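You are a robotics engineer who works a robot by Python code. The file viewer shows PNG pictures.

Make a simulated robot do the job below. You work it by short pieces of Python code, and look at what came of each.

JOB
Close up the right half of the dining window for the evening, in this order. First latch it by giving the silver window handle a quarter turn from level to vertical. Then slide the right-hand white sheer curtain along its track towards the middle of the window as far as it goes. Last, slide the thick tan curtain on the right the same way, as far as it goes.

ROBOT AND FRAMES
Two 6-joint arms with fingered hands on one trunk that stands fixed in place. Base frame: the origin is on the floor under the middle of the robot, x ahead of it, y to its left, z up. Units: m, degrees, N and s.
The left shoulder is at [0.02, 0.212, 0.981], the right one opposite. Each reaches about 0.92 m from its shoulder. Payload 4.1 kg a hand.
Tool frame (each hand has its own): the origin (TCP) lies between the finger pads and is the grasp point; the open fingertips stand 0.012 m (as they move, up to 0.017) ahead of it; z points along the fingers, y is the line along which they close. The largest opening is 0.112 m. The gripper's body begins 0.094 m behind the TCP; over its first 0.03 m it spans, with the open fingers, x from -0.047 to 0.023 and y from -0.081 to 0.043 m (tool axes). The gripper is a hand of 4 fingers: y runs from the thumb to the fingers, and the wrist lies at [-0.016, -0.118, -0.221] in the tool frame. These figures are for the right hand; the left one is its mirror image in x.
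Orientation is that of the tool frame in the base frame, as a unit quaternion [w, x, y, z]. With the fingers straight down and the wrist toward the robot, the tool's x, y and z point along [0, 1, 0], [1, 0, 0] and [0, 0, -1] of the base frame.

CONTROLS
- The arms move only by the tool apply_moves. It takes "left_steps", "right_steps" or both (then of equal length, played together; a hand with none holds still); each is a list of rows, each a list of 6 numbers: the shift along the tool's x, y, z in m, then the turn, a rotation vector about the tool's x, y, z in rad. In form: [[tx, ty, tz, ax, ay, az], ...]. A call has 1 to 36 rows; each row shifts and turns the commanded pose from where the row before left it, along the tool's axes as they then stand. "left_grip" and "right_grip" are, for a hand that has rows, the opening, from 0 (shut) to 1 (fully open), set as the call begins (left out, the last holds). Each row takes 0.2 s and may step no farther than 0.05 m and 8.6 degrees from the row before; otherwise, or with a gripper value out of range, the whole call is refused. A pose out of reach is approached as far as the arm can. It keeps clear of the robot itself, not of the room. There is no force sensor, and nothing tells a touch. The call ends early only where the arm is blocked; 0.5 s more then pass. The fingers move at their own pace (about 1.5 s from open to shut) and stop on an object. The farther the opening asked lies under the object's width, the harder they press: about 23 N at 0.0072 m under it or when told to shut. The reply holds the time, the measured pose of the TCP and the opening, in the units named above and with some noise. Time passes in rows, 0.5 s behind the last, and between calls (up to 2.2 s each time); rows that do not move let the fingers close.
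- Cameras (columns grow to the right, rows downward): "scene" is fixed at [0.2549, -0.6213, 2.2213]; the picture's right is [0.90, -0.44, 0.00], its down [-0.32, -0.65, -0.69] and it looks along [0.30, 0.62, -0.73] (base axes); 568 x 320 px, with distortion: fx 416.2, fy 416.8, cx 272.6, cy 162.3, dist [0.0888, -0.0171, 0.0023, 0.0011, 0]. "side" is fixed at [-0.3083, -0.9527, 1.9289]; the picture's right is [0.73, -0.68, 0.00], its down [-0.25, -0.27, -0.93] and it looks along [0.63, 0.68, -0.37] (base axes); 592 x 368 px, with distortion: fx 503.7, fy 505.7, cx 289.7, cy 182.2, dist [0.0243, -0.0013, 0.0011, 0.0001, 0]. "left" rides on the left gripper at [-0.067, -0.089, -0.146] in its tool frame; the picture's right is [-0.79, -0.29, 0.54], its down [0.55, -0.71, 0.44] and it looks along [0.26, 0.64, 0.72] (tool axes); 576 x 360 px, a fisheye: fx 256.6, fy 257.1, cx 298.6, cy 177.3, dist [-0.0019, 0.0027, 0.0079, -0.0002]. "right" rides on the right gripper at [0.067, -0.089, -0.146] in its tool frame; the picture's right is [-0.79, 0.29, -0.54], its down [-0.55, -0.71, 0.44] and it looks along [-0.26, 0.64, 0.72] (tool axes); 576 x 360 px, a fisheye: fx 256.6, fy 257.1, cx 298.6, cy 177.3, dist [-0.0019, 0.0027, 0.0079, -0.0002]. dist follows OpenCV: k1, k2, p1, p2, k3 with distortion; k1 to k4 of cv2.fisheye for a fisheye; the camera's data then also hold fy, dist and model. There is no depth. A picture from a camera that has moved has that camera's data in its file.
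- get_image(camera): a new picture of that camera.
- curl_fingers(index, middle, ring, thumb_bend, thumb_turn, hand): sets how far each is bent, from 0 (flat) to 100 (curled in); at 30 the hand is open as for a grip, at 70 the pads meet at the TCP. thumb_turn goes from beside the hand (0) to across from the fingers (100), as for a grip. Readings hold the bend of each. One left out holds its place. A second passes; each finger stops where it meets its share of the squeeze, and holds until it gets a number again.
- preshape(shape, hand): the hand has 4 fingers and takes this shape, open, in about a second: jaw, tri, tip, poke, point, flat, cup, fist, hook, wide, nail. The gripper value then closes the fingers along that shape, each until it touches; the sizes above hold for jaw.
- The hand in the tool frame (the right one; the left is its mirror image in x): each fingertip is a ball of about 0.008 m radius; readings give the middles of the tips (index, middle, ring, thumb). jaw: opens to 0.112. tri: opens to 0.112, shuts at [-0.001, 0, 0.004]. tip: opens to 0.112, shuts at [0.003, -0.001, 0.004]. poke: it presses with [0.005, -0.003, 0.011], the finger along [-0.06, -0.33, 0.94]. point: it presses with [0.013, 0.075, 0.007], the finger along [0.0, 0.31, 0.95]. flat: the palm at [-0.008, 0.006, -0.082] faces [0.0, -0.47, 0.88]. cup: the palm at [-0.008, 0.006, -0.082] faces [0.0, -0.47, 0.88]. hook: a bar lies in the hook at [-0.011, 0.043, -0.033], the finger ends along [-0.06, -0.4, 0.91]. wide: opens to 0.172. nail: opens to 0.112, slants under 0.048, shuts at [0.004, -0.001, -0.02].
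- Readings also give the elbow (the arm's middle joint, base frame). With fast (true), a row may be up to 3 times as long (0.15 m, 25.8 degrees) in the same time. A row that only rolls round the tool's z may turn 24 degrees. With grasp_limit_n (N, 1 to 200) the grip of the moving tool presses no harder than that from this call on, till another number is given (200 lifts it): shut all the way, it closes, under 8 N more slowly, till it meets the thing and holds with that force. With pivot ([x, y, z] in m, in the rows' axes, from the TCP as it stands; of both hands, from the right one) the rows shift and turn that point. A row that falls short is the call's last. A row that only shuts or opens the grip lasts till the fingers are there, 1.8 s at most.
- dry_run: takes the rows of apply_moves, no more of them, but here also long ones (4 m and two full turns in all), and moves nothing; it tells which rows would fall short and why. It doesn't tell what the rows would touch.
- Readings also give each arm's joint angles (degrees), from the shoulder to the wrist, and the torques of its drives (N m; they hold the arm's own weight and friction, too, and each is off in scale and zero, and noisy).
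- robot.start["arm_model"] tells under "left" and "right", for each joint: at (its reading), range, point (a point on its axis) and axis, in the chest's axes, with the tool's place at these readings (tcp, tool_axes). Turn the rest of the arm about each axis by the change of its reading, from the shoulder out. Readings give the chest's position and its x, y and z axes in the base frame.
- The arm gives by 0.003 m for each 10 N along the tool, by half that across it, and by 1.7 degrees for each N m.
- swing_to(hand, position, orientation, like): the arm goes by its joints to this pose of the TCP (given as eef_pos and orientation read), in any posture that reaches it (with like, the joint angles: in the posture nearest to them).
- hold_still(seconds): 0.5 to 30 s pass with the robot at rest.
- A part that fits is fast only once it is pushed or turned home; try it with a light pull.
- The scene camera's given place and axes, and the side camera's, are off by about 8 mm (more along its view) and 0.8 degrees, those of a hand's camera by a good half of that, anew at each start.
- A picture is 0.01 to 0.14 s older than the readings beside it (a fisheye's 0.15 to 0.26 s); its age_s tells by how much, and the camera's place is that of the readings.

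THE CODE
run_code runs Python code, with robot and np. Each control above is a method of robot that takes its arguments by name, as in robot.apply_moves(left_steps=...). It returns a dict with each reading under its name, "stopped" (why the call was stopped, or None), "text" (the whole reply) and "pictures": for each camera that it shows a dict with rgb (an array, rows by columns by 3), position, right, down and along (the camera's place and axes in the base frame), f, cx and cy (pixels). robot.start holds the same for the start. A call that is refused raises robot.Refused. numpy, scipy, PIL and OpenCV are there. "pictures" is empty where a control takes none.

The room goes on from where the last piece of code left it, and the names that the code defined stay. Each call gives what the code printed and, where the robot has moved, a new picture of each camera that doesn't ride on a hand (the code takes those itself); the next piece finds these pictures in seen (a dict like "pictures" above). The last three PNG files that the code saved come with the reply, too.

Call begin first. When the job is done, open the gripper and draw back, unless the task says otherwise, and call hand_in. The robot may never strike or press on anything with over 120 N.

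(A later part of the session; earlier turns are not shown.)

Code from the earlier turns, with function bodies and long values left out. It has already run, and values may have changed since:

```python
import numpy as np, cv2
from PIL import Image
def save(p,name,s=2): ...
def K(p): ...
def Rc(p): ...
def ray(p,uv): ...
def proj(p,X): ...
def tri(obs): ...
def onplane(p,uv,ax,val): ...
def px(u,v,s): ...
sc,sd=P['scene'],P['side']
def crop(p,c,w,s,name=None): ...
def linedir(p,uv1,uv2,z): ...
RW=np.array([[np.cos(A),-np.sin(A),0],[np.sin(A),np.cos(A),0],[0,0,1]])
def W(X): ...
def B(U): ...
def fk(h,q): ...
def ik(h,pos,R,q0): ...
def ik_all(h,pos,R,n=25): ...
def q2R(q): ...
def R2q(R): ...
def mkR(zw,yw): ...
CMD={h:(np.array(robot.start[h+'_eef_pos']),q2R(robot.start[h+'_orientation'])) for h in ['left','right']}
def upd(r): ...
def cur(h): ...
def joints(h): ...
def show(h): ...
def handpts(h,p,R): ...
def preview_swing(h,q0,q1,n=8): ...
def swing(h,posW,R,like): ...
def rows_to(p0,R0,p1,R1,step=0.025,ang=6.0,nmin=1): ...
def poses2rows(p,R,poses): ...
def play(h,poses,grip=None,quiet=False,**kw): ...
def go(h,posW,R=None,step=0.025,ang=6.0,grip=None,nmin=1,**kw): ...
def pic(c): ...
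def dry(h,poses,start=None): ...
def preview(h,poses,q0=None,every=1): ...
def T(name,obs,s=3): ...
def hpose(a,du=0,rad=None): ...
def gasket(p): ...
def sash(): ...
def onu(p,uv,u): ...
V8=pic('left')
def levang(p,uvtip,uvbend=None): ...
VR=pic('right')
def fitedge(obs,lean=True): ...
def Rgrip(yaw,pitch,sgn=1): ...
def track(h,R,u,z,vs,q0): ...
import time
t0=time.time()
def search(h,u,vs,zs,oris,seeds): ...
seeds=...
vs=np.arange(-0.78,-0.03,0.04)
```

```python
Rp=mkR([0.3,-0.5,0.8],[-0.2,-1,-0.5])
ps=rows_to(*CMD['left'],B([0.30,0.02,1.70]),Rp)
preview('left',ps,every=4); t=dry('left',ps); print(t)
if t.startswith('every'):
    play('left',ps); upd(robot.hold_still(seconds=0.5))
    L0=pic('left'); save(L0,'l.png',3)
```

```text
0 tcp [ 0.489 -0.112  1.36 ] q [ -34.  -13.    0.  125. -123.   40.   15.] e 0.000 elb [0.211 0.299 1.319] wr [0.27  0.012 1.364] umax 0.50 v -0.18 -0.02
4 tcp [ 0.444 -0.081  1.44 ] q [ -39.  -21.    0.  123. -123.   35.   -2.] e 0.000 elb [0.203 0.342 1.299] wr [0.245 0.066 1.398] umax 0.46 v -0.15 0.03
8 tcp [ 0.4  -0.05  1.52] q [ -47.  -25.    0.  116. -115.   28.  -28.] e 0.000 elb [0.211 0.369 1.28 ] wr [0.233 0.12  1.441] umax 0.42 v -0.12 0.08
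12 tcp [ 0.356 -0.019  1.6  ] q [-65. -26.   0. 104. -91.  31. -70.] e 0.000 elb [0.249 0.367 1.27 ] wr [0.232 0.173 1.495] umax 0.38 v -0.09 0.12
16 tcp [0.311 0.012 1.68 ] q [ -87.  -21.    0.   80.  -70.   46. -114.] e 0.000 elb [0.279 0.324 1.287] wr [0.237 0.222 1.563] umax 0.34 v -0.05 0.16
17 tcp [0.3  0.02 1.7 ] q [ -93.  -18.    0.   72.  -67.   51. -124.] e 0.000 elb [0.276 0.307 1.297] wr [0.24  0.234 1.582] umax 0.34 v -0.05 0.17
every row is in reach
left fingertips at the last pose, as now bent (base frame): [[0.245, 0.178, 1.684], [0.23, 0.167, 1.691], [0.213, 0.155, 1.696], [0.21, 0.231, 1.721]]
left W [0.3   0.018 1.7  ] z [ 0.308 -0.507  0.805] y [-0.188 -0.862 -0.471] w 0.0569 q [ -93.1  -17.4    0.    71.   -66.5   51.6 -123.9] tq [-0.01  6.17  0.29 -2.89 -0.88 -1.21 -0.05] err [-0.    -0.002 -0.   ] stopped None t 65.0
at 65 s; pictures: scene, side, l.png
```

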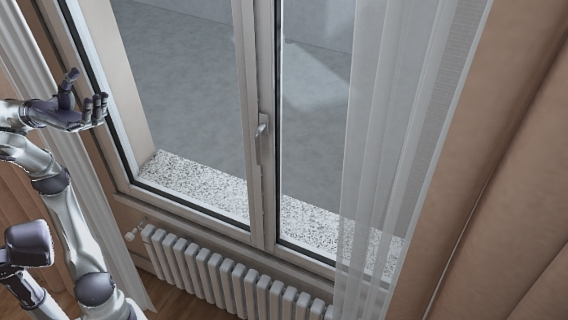

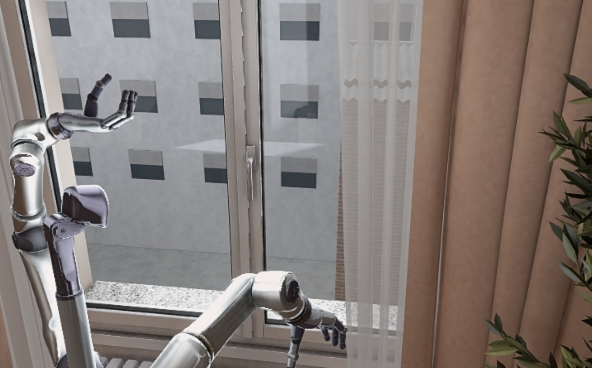

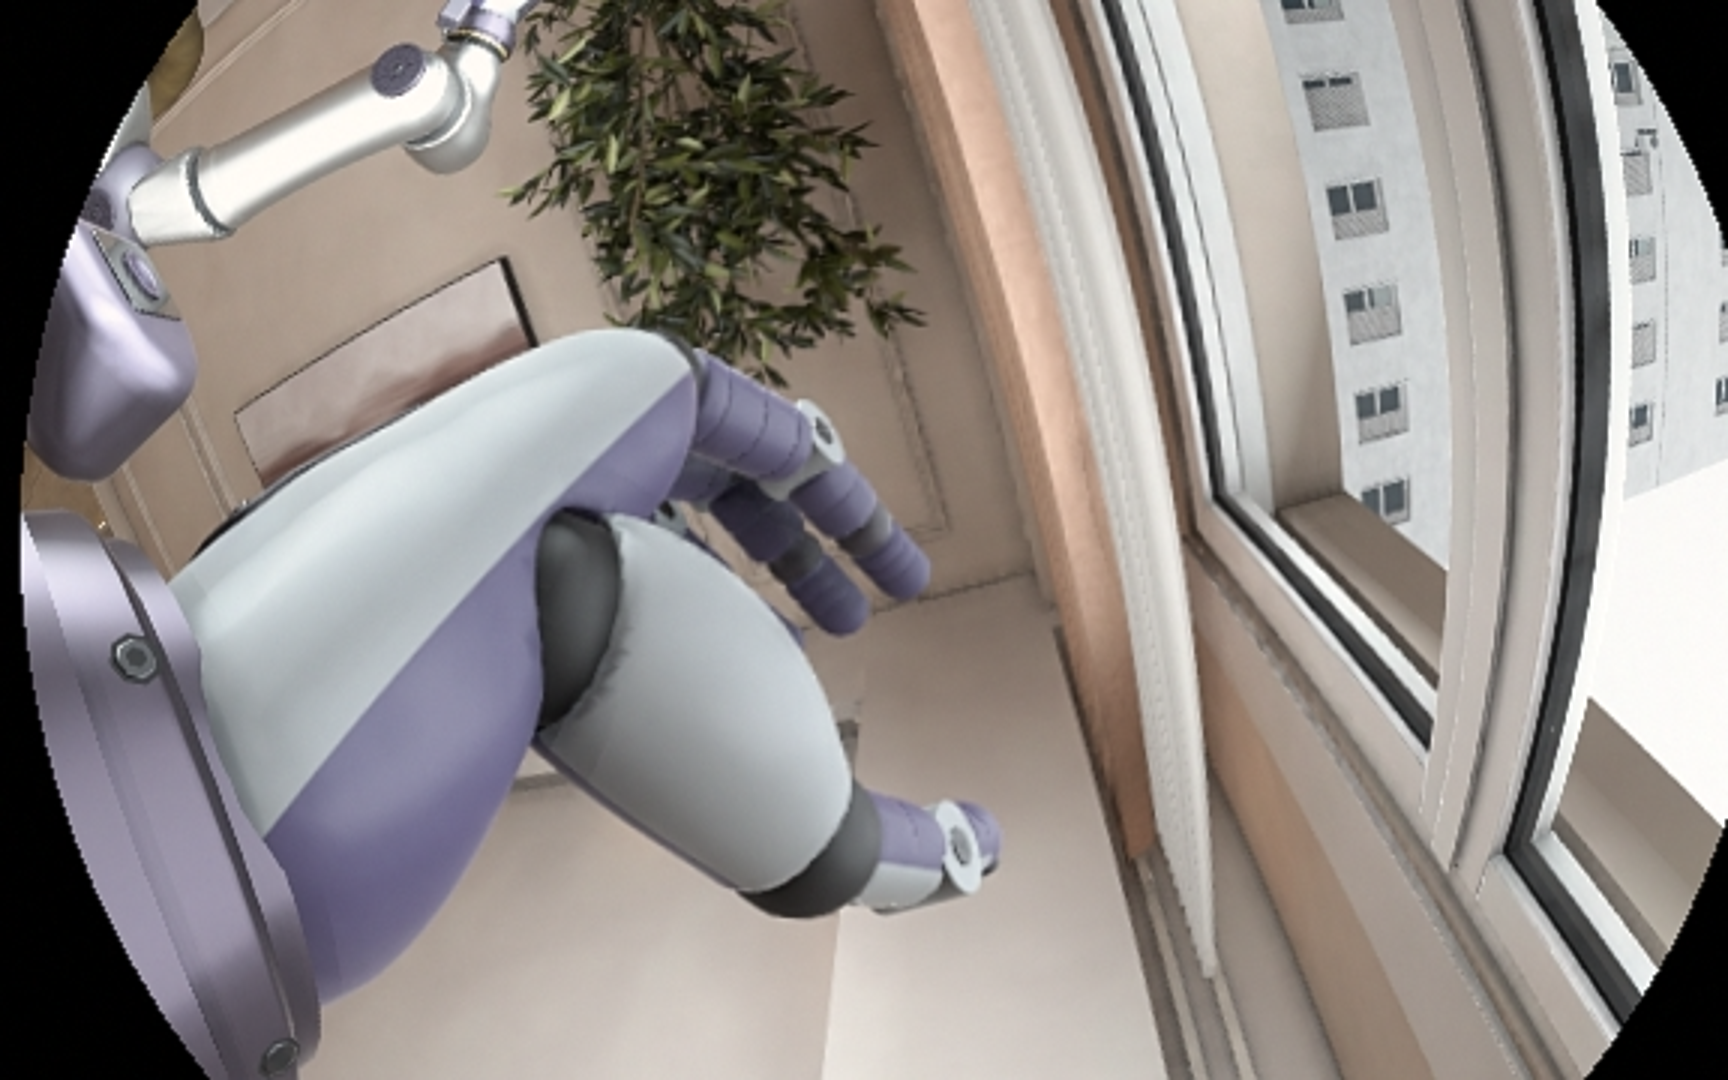

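```python
T('sheer top',[(L0,(1208,975)),(V8,(605,30))])
for z in [2.65]:
    print(W(onplane(L0,px(1208,975,3),2,z)),W(onplane(L0,px(1140,858,3),2,z)))
Rg=Rgrip(0,0)
pa=B([0.30,-0.40,1.18]);Ra=Rgrip(25,-45)
ps=rows_to(*CMD['right'],pa,Ra)+rows_to(pa,Ra,B([0.47,-0.38,1.22]),Rg)
preview('right',ps,every=2); print(len(ps),dry('right',ps))
```

```text
sheer top [ 0.485 -0.459  2.665] [0.0021, 0.0021]
[ 0.481 -0.45   2.65 ] [ 0.43  -0.718  2.65 ]
0 tcp [ 0.106 -0.465  1.161] q [-23. -15.   0. 112. -36.  56.  24.] e 0.000 elb [-0.253 -0.26   1.32 ] wr [ 0.001 -0.398  1.38 ] umax 0.17 v -0.54 -0.35
2 tcp [ 0.139 -0.454  1.165] q [-28. -13.   0. 114. -41.  52.  21.] e 0.000 elb [-0.243 -0.267  1.321] wr [ 0.025 -0.378  1.376] umax 0.21 v -0.52 -0.33
4 tcp [ 0.171 -0.443  1.168] q [-31. -11.   0. 116. -45.  48.  17.] e 0.000 elb [-0.231 -0.272  1.324] wr [ 0.047 -0.36   1.371] umax 0.24 v -0.50 -0.31
6 tcp [ 0.203 -0.432  1.171] q [-34.  -9.   0. 117. -49.  43.  12.] e 0.000 elb [-0.217 -0.276  1.328] wr [ 0.069 -0.346  1.365] umax 0.27 v -0.48 -0.30
8 tcp [ 0.235 -0.421  1.174] q [-35.  -6.   0. 117. -52.  38.   6.] e 0.000 elb [-0.2   -0.278  1.332] wr [ 0.089 -0.334  1.359] umax 0.31 v -0.45 -0.30
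10 tcp [ 0.268 -0.411  1.177] q [-36.  -3.   0. 117. -54.  34.  -2.] e 0.000 elb [-0.182 -0.279  1.335] wr [ 0.11  -0.325  1.353] umax 0.34 v -0.44 -0.30
12 tcp [ 0.3  -0.4   1.18] q [-37.  -0.   0. 116. -55.  29. -11.] e 0.000 elb [-0.162 -0.28   1.338] wr [ 0.132 -0.319  1.348] umax 0.38 v -0.44 -0.30
14 tcp [ 0.338 -0.396  1.189] q [-39.   6.   0. 118. -85.  34.  15.] e 0.000 elb [-0.125 -0.278  1.341] wr [ 0.173 -0.272  1.333] umax 0.41 v -0.43 -0.28
16 tcp [ 0.376 -0.391  1.198] q [ -41.   13.    0.  116. -101.   44.   28.] e 0.000 elb [-0.074 -0.271  1.341] wr [ 0.219 -0.231  1.311] umax 0.45 v -0.42 -0.26
18 tcp [ 0.413 -0.387  1.207] q [ -43.   22.    0.  111. -110.   56.   33.] e 0.000 elb [-0.017 -0.259  1.332] wr [ 0.269 -0.196  1.284] umax 0.49 v -0.41 -0.24
20 tcp [ 0.451 -0.382  1.216] q [ -44.   32.    0.  103. -116.   67.   34.] e 0.000 elb [ 0.043 -0.245  1.313] wr [ 0.323 -0.169  1.253] umax 0.52 v -0.40 -0.24
21 tcp [ 0.47 -0.38  1.22] q [ -44.   38.    0.   99. -118.   72.   33.] e 0.000 elb [ 0.072 -0.238  1.298] wr [ 0.352 -0.159  1.236] umax 0.54 v -0.39 -0.23
22 every row is in reach
right fingertips at the last pose, as now bent (base frame): [[0.655, 0.032, 1.208], [0.656, 0.033, 1.231], [0.654, 0.036, 1.254], [0.555, -0.046, 1.219]]
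at 65 s; pictures: scene, side
```

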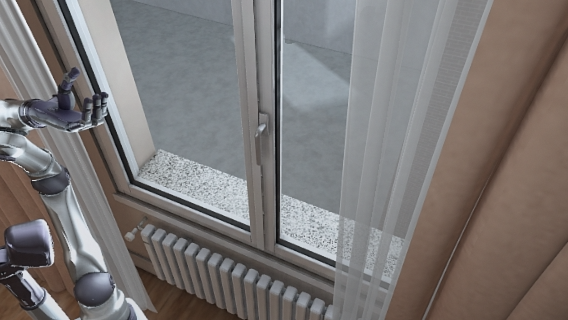

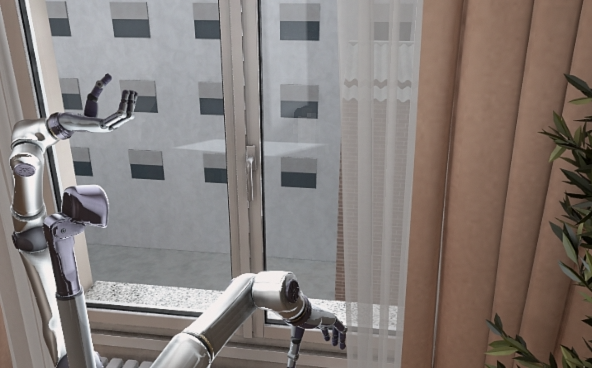

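```python
play('right',ps); upd(robot.hold_still(seconds=0.5))
R1=pic('right'); save(R1,'r1.png',3)
go('right',[0.42,-0.44,1.22]); upd(robot.hold_still(seconds=0.5))
R2=pic('right'); save(R2,'r2.png',3)
```

```text
right W [ 0.468 -0.381  1.219] z [-0.001 -1.    -0.004] y [ 1.    -0.001  0.006] w 0.1117 q [ -43.4   37.2    0.    99.1 -118.4   71.7   33.3] tq [ -3.36 -15.62   0.53  -6.4   -0.91   0.72   0.06] err [-0.002 -0.001 -0.001] stopped None t 70.3
right W [ 0.417 -0.441  1.22 ] z [ 0.002 -1.    -0.004] y [1.    0.002 0.006] w 0.1117 q [ -36.2   28.1    0.   109.6 -125.2   68.1   37.4] tq [ -3.78 -13.04   0.6   -6.69  -0.65   0.93  -0.04] err [-0.003 -0.001 -0.001] stopped None t 71.9
at 72 s; pictures: scene, side, r1.png, r2.png
```

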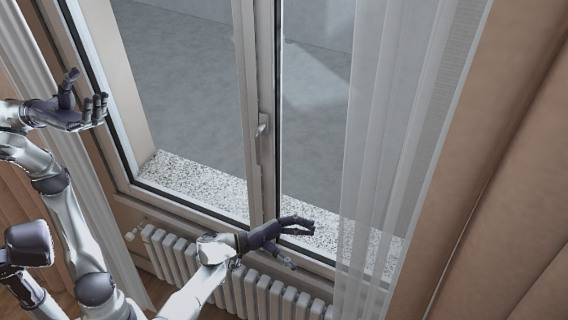

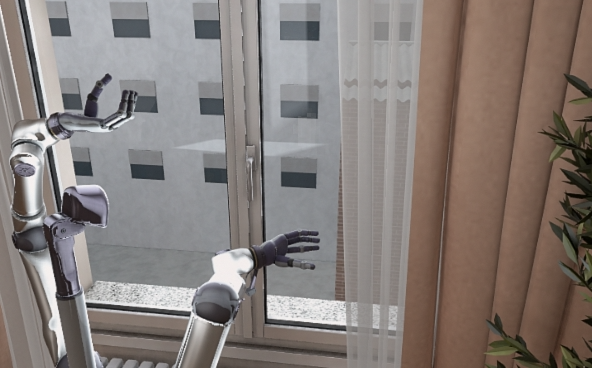

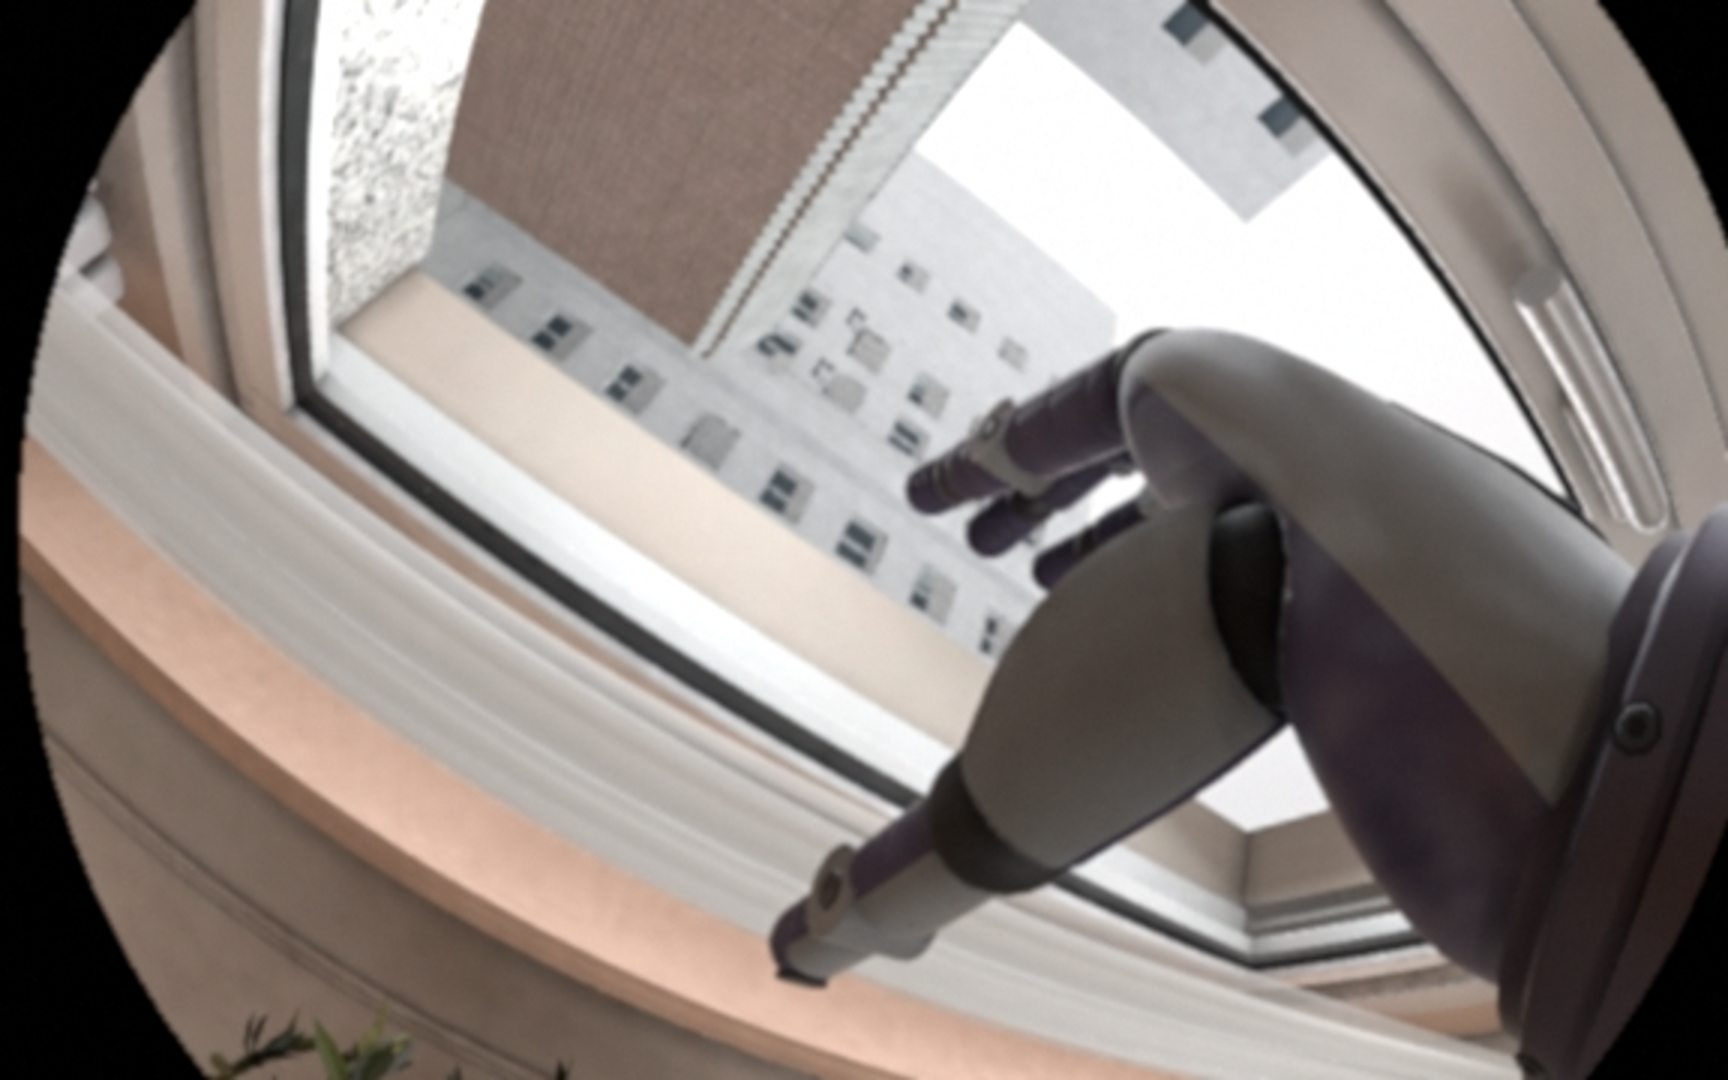

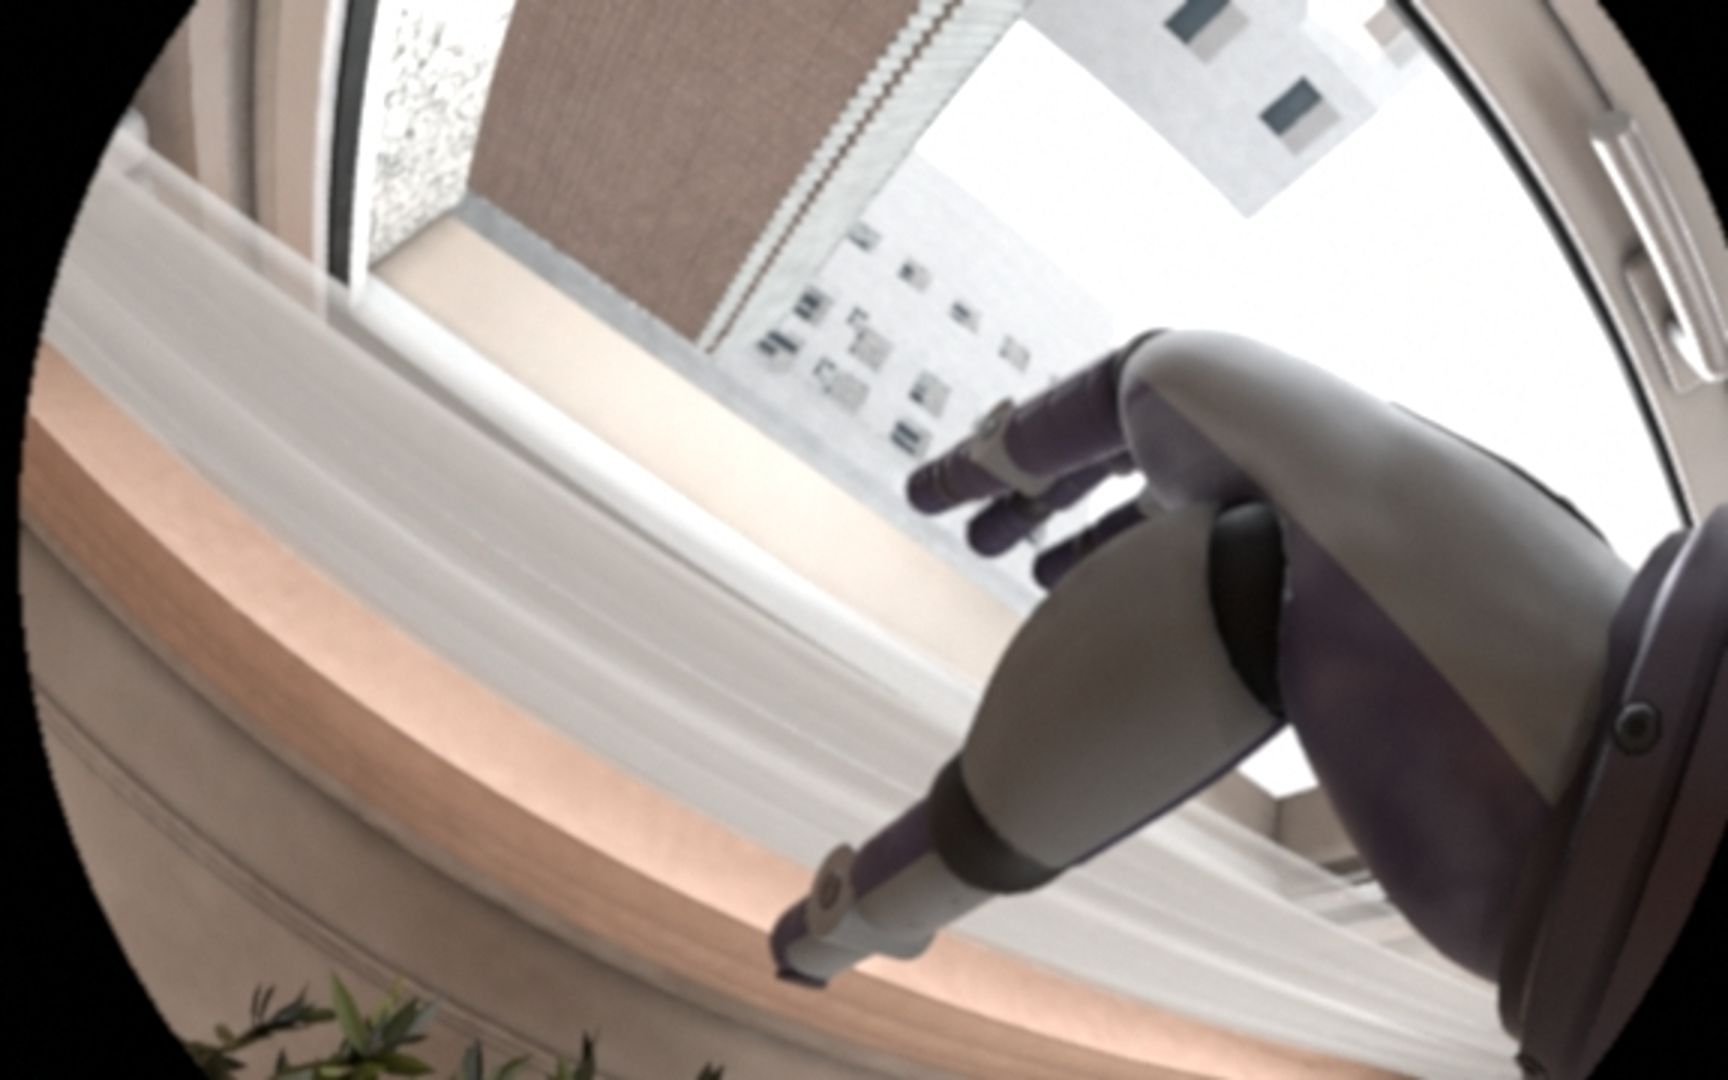

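```python
def projN(p,D):
    c=D@Rc(p)
    if p['model']=='fisheye':
        r=np.hypot(c[...,0],c[...,1])+1e-9; t=np.arctan2(r,c[...,2]); k=p['dist']; td=t*(1+k[0]*t**2+k[1]*t**4+k[2]*t**6+k[3]*t**8)
        return (p['cx']+p['f']*td*c[...,0]/r).astype(np.float32),(p['cy']+p['fy']*td*c[...,1]/r).astype(np.float32)
    x=c[...,0]/c[...,2];y=c[...,1]/c[...,2];k=p['dist'];r2=x*x+y*y;s=1+k[0]*r2+k[1]*r2*r2
    return (p['cx']+p['f']*(x*s+2*k[2]*x*y+k[3]*(r2+2*x*x))).astype(np.float32),(p['cy']+p['fy']*(y*s+k[2]*(r2+2*y*y)+2*k[3]*x*y)).astype(np.float32)
def pano(p,a0,a1,e0,e1,s=20,se=8):
    # azimuth measured from +u towards -v (to the right)
    az=np.radians(np.arange(a0,a1,1/s)); el=np.radians(np.arange(e1,e0,-1/se))
    AZ,EL=np.meshgrid(az,el)
    D=np.stack([np.cos(EL)*np.cos(AZ),-np.cos(EL)*np.sin(AZ),np.sin(EL)],-1)@RW.T
    mx,my=projN(p,D); im=cv2.remap(np.asarray(p['rgb']).astype(np.uint8),mx,my,cv2.INTER_CUBIC)
    for a in range(int(np.ceil(a0/5)*5),int(a1),5):
        x=int((a-a0)*s); cv2.line(im,(x,0),(x,12),(255,0,0),1); cv2.putText(im,str(a),(x+2,24),0,0.5,(255,0,0),1)
    if e0<0<e1: y=int(e1*se); im[y,::6]=(255,0,0)
    return im
Image.fromarray(np.vstack([pano(R1,40,105,-30,30),pano(R2,40,105,-30,30)])).save('c.png')
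print(W(R1['position']),W(R2['position']),W(VR['position']))
```

```text
[ 0.38  -0.235  1.153] [ 0.329 -0.292  1.152] [ 0.061 -0.361  1.306]
at 72 s; pictures: c.png
```

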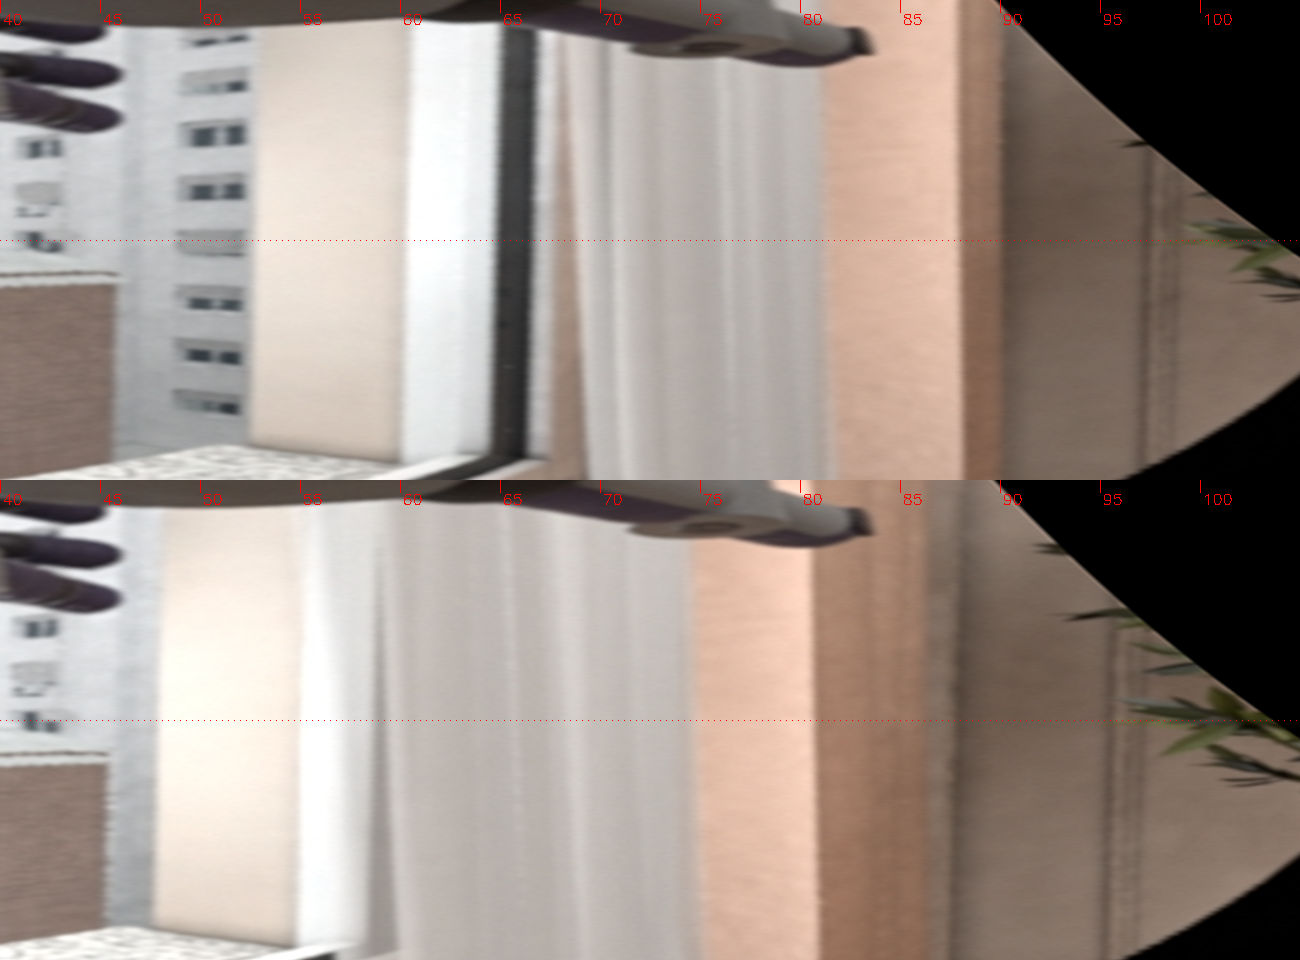

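```python
go('right',[0.486,-0.48,1.20],step=0.02)
go('right',[0.486,-0.53,1.20],step=0.01)
go('right',[0.486,-0.575,1.20],step=0.008)
upd(robot.hold_still(seconds=0.5))
R3=pic('right'); save(R3,'r1.png',3)
a,b=pic('scene'),pic('side')
Image.fromarray(np.hstack([crop(a,(340,230),60,6),crop(b,(345,255),60,6)])).save('c.png')
```

```text
right W [ 0.486 -0.48   1.2  ] z [ 0.    -1.    -0.005] y [1.    0.    0.007] w 0.1117 q [ -31.4   38.7    0.    94.2 -127.6   62.6   35.3] tq [ -4.18 -16.42   0.48  -6.27  -0.74   0.82   0.05] err [-0. -0. -0.] stopped None t 73.7
right W [ 0.486 -0.529  1.199] z [ 0.002 -1.    -0.004] y [1.    0.002 0.006] w 0.1117 q [ -25.8   38.7    0.    90.9 -131.4   57.2   35.5] tq [ -5.09 -16.56   0.66  -6.86  -0.65   0.88   0.04] err [ 0.     0.001 -0.001] stopped None t 75.2
right W [ 0.485 -0.576  1.199] z [ 0.    -1.    -0.005] y [1.    0.    0.007] w 0.1117 q [ -21.1   39.4    0.    86.5 -134.1   52.    35.2] tq [ -5.55 -17.14   0.68  -7.2   -0.48   0.78  -0.05] err [-0.001 -0.001 -0.001] stopped None t 76.9
at 77 s; pictures: scene, side, r1.png, c.png
```

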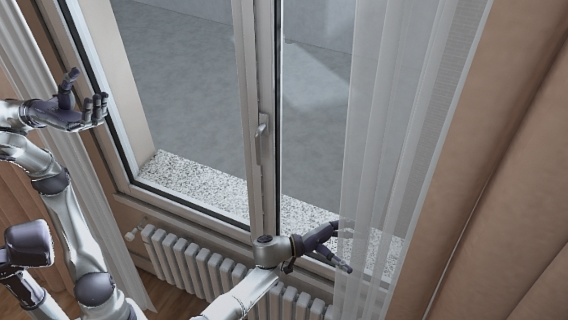

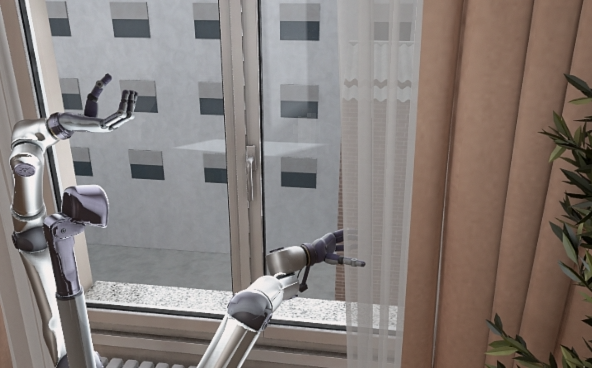

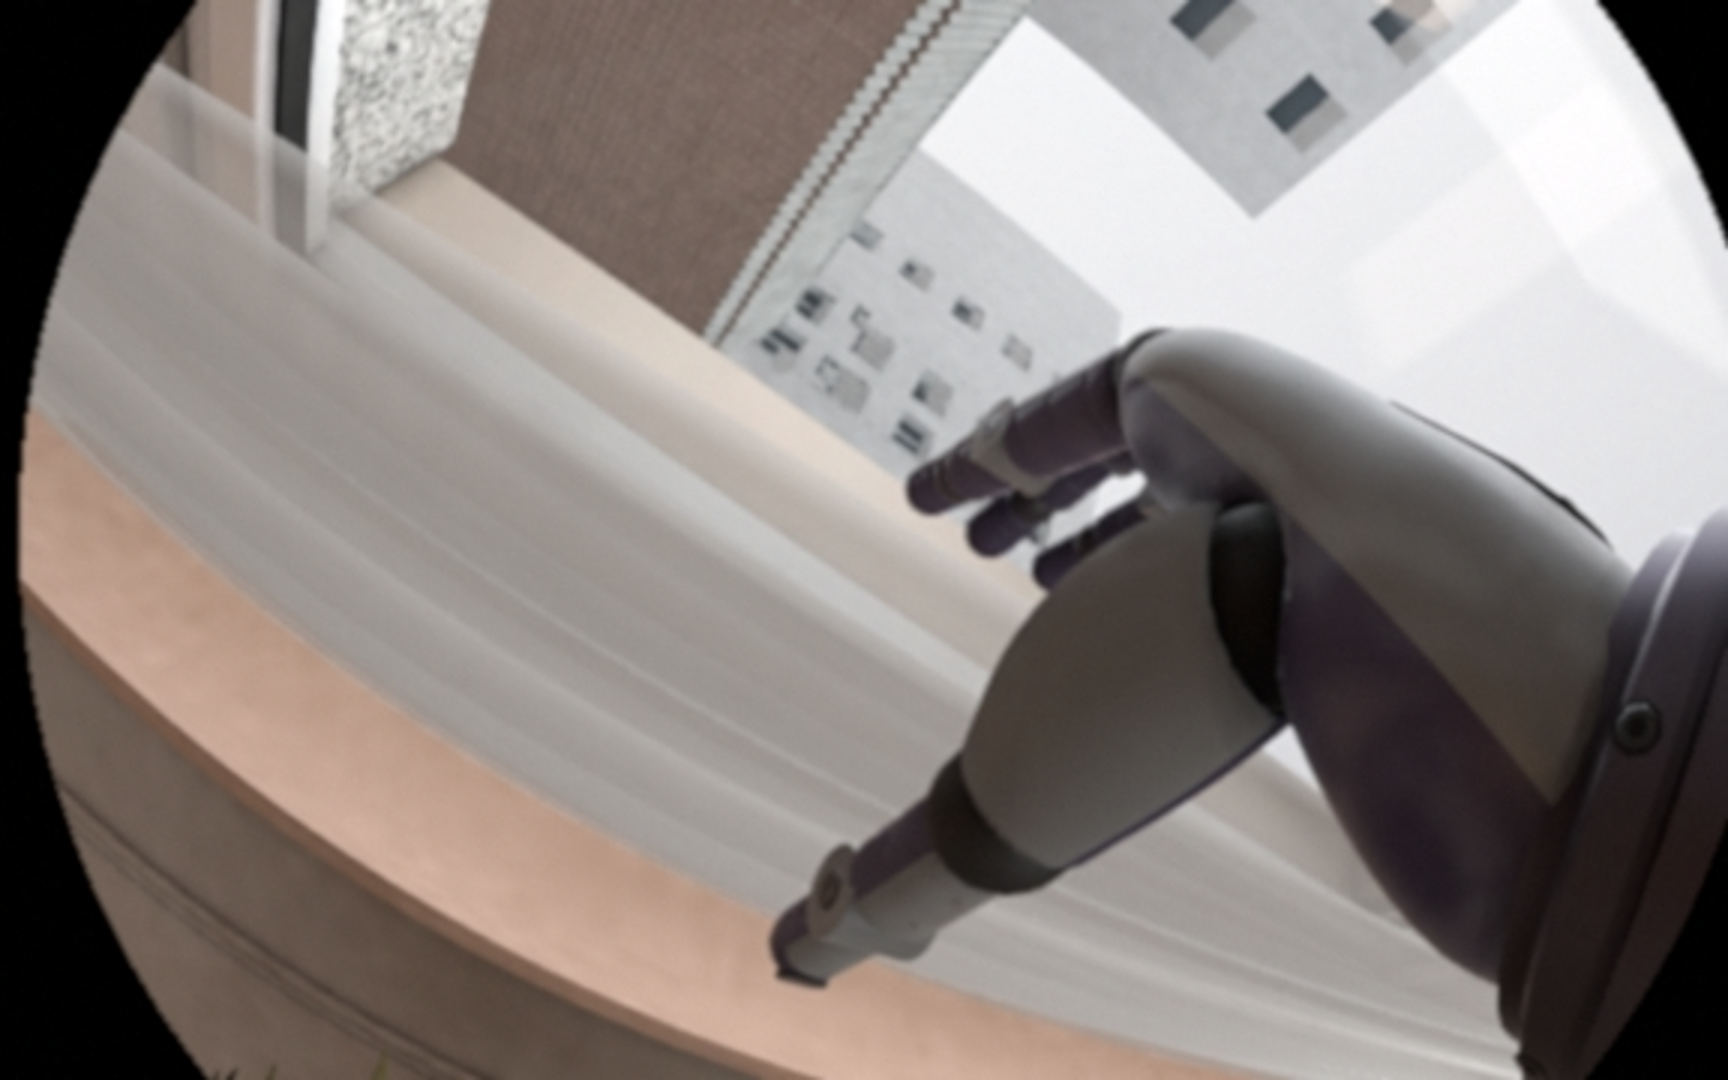

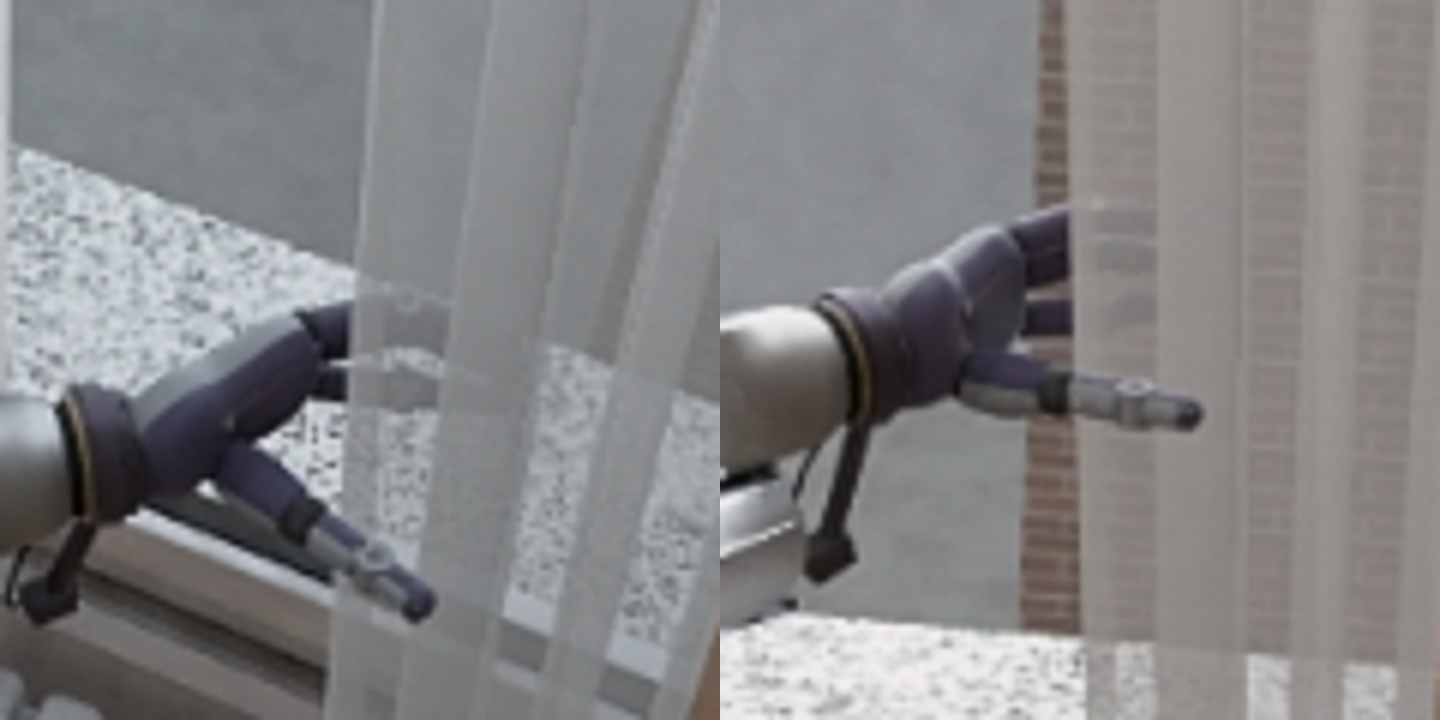

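```python
r=play('right',[CMD['right']]*8,grip=0.0,grasp_limit_n=14)
print(r['right_fingertips'],r['right_bend'])
a0=pic('side')
r=go('right',[0.486,-0.545,1.20],step=0.006)
print(r['right_fingertips'],r['right_bend'])
R4=pic('right'); save(R4,'r1.png',3)
b=pic('side')
Image.fromarray(np.hstack([crop(a0,(345,255),60,6),crop(b,(345,255),60,6)])).save('c.png')
```

```text
right W [ 0.485 -0.575  1.199] z [ 0.002 -1.    -0.003] y [1.    0.002 0.003] w 0.0366 q [ -21.2   39.5    0.    86.4 -134.1   52.    35.1] tq [ -4.72 -18.03   0.67  -7.05  -0.23   1.21   0.05] err [-0.001 -0.    -0.001] stopped None t 81.9
[[0.0074, 0.0179, 0.0036], [-0.0113, 0.0183, 0.005], [-0.0291, 0.0183, 0.0008], [-0.0001, -0.0422, 0.0031]] [63.0, 62.0, 63.0, 53.0, 100.0]
right W [ 0.486 -0.547  1.2  ] z [ 0.002 -1.    -0.004] y [1.    0.002 0.003] w 0.0359 q [ -24.    38.8    0.    89.5 -132.6   55.2   35.3] tq [ -5.78 -17.98   0.59  -6.54  -0.23   1.44   0.02] err [ 0.    -0.002  0.   ] stopped None t 83.2
[[0.0084, 0.0191, 0.0062], [-0.0108, 0.018, 0.0048], [-0.0291, 0.0183, 0.0008], [-0.0001, -0.0422, 0.0031]] [62.0, 62.0, 62.0, 53.0, 100.0]
at 83 s; pictures: scene, side, r1.png, c.png
```

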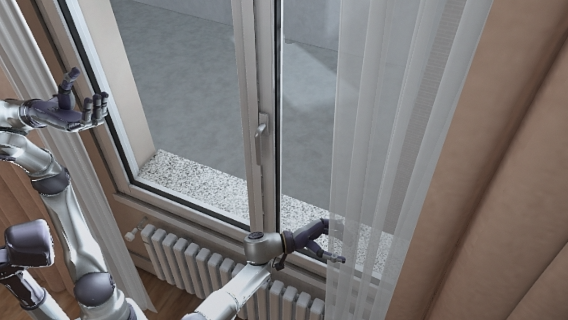

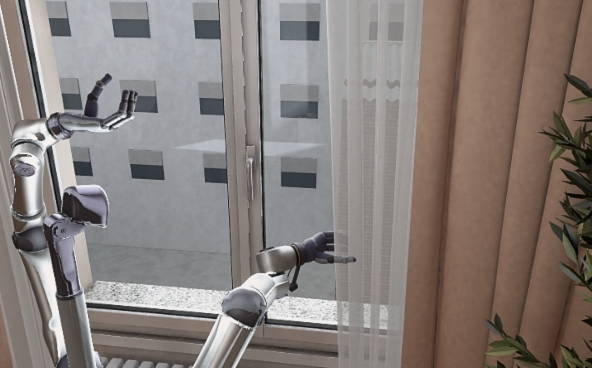

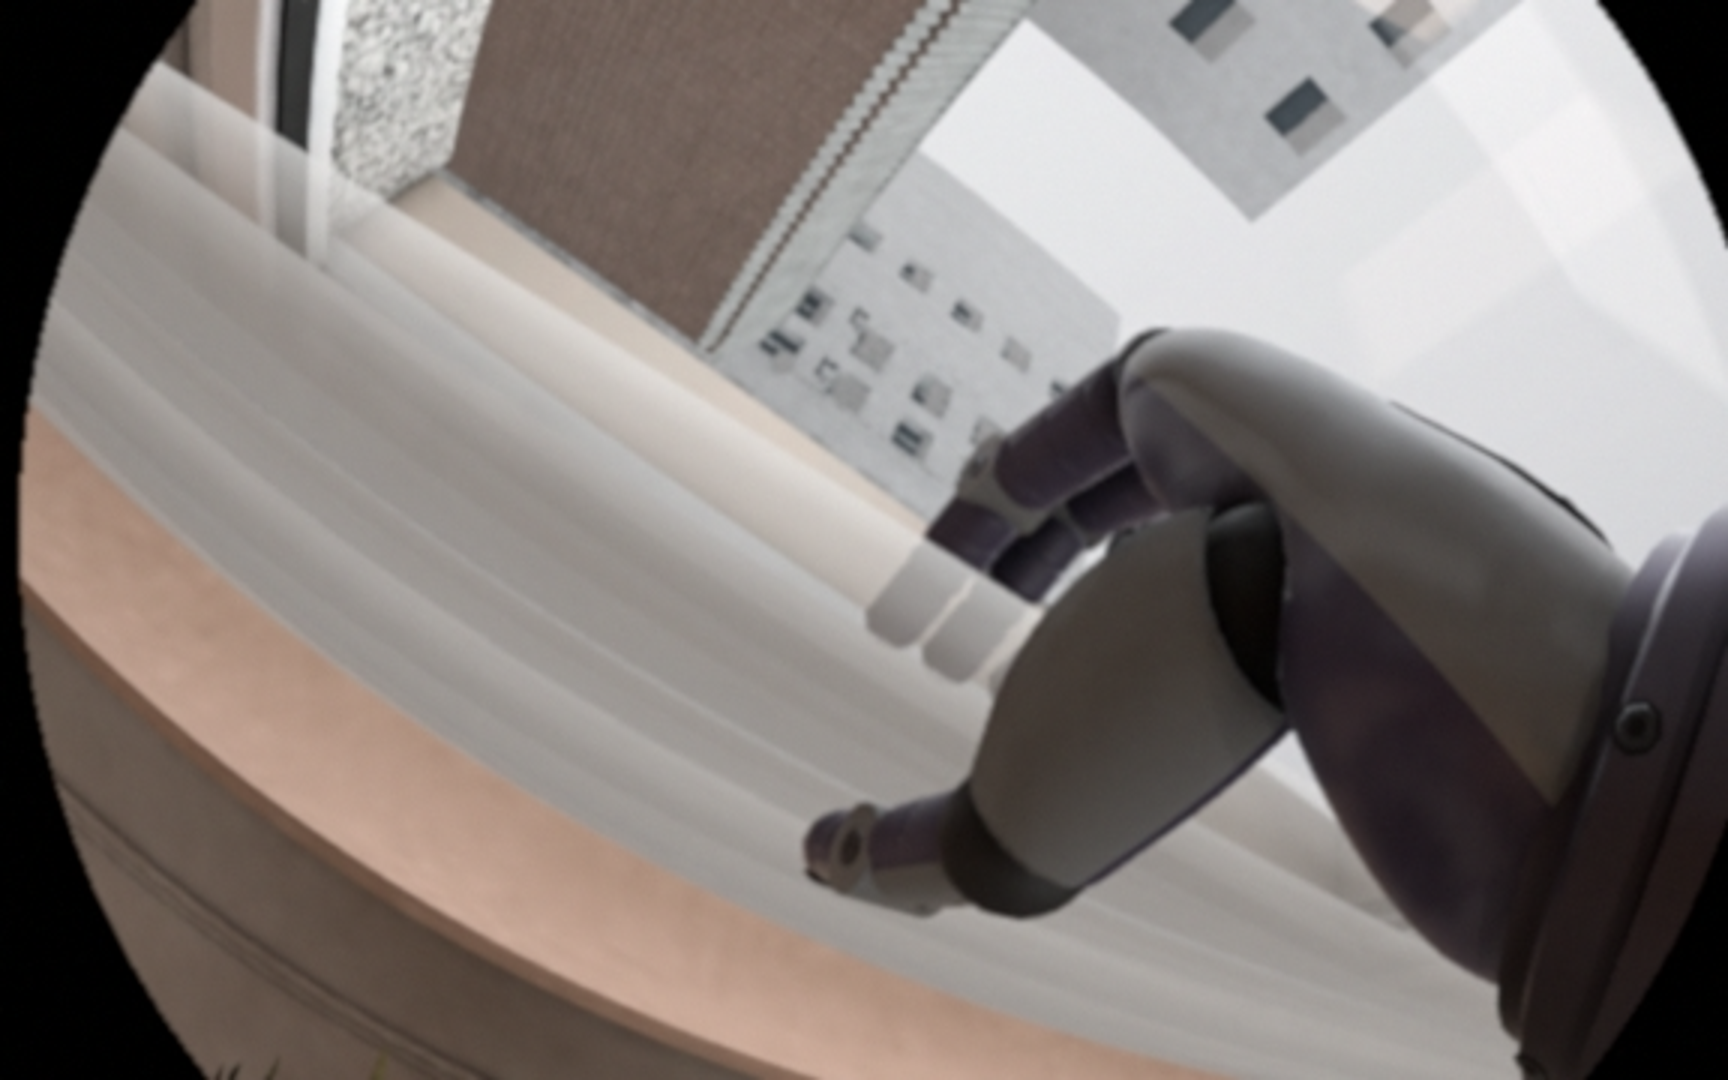

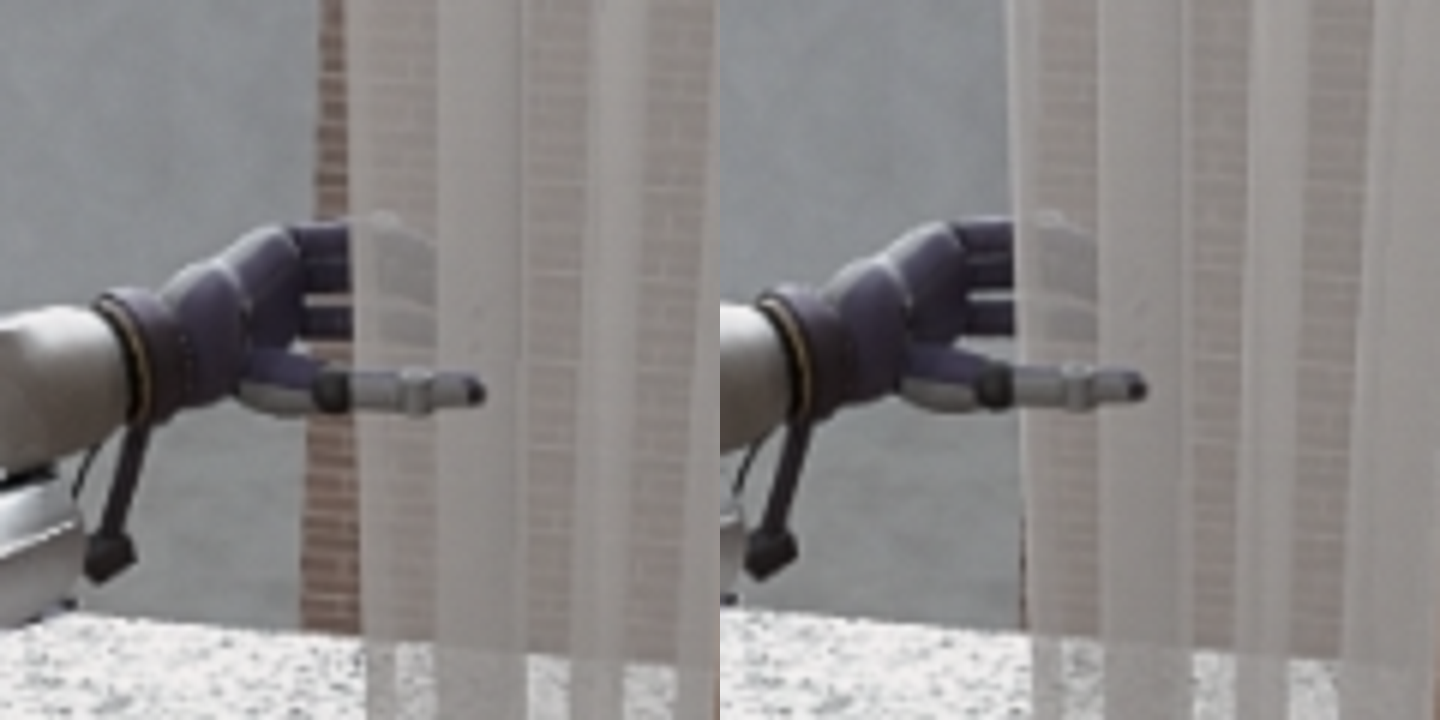

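```python
BG=np.asarray(sd['rgb']).astype(float)
def edge_side(p,rows=(5,70),x0=150):
    g=np.asarray(p['rgb']).astype(float)
    d=np.abs(g[rows[0]:rows[1]]-BG[rows[0]:rows[1]]).mean(2).mean(0)
    i=x0+np.argmax(np.convolve(d[x0:]>9,np.ones(3),'same')>=3)-1
    return i,onu(p,(float(i),(rows[0]+rows[1])/2),0.49)[1]
print(edge_side(pic('side')))
v=-0.545
def pull(h,u,z,v0,v1,dv=0.03,lim=0.005,fn=None):
    v=v0
    while v<v1-1e-6:
        v=min(v+dv,v1)
        r=go(h,[u,v,z],step=0.008,quiet=True)
        e=W(cur(h)[0]-CMD[h][0])
        print('v %.3f'%v,'err',e,'w',r[h+'_gripper_width'],'tq',np.array(r[h+'_joint torques']),fn(pic('side')) if fn else '',r['stopped'])
        if np.linalg.norm(e)>lim or r['stopped']: break
    return v
v=pull('right',0.486,1.20,v,-0.335,fn=edge_side)
R4=pic('right'); save(R4,'r1.png',2); save(pic('left'),'l.png',2)
```

```text
(np.int64(327), np.float64(-0.4521))
v -0.515 err [-0.001 -0.003 -0.   ] w 0.0359 tq [ -5.78 -17.84   0.47  -6.49  -0.51   1.34   0.01] (np.int64(315), np.float64(-0.4215)) None
v -0.485 err [ 0.    -0.002 -0.001] w 0.0359 tq [ -5.69 -17.19   0.38  -6.55  -0.52   1.53  -0.04] (np.int64(304), np.float64(-0.3933)) None
v -0.455 err [ 0.    -0.002  0.   ] w 0.0359 tq [ -6.18 -17.05   0.39  -6.36  -0.72   1.47   0.07] (np.int64(290), np.float64(-0.3571)) None
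v -0.425 err [ 0.    -0.001 -0.   ] w 0.0354 tq [ -5.1  -16.56   0.6   -6.3   -0.22   1.7    0.08] (np.int64(279), np.float64(-0.3285)) None
v -0.395 err [ 0.    -0.003 -0.001] w 0.0355 tq [ -4.79 -16.23   0.54  -6.4   -0.53   1.53   0.07] (np.int64(280), np.float64(-0.3311)) None
v -0.365 err [-0.001 -0.002  0.001] w 0.0354 tq [ -5.54 -16.77   0.42  -6.28  -0.37   1.99   0.05] (np.int64(255), np.float64(-0.2655)) None
v -0.335 err [-0.    -0.002  0.   ] w 0.0354 tq [ -5.02 -16.47   0.32  -6.09  -0.38   1.83   0.03] (np.int64(244), np.float64(-0.2363)) None
at 91 s; pictures: scene, side, r1.png, l.png
```

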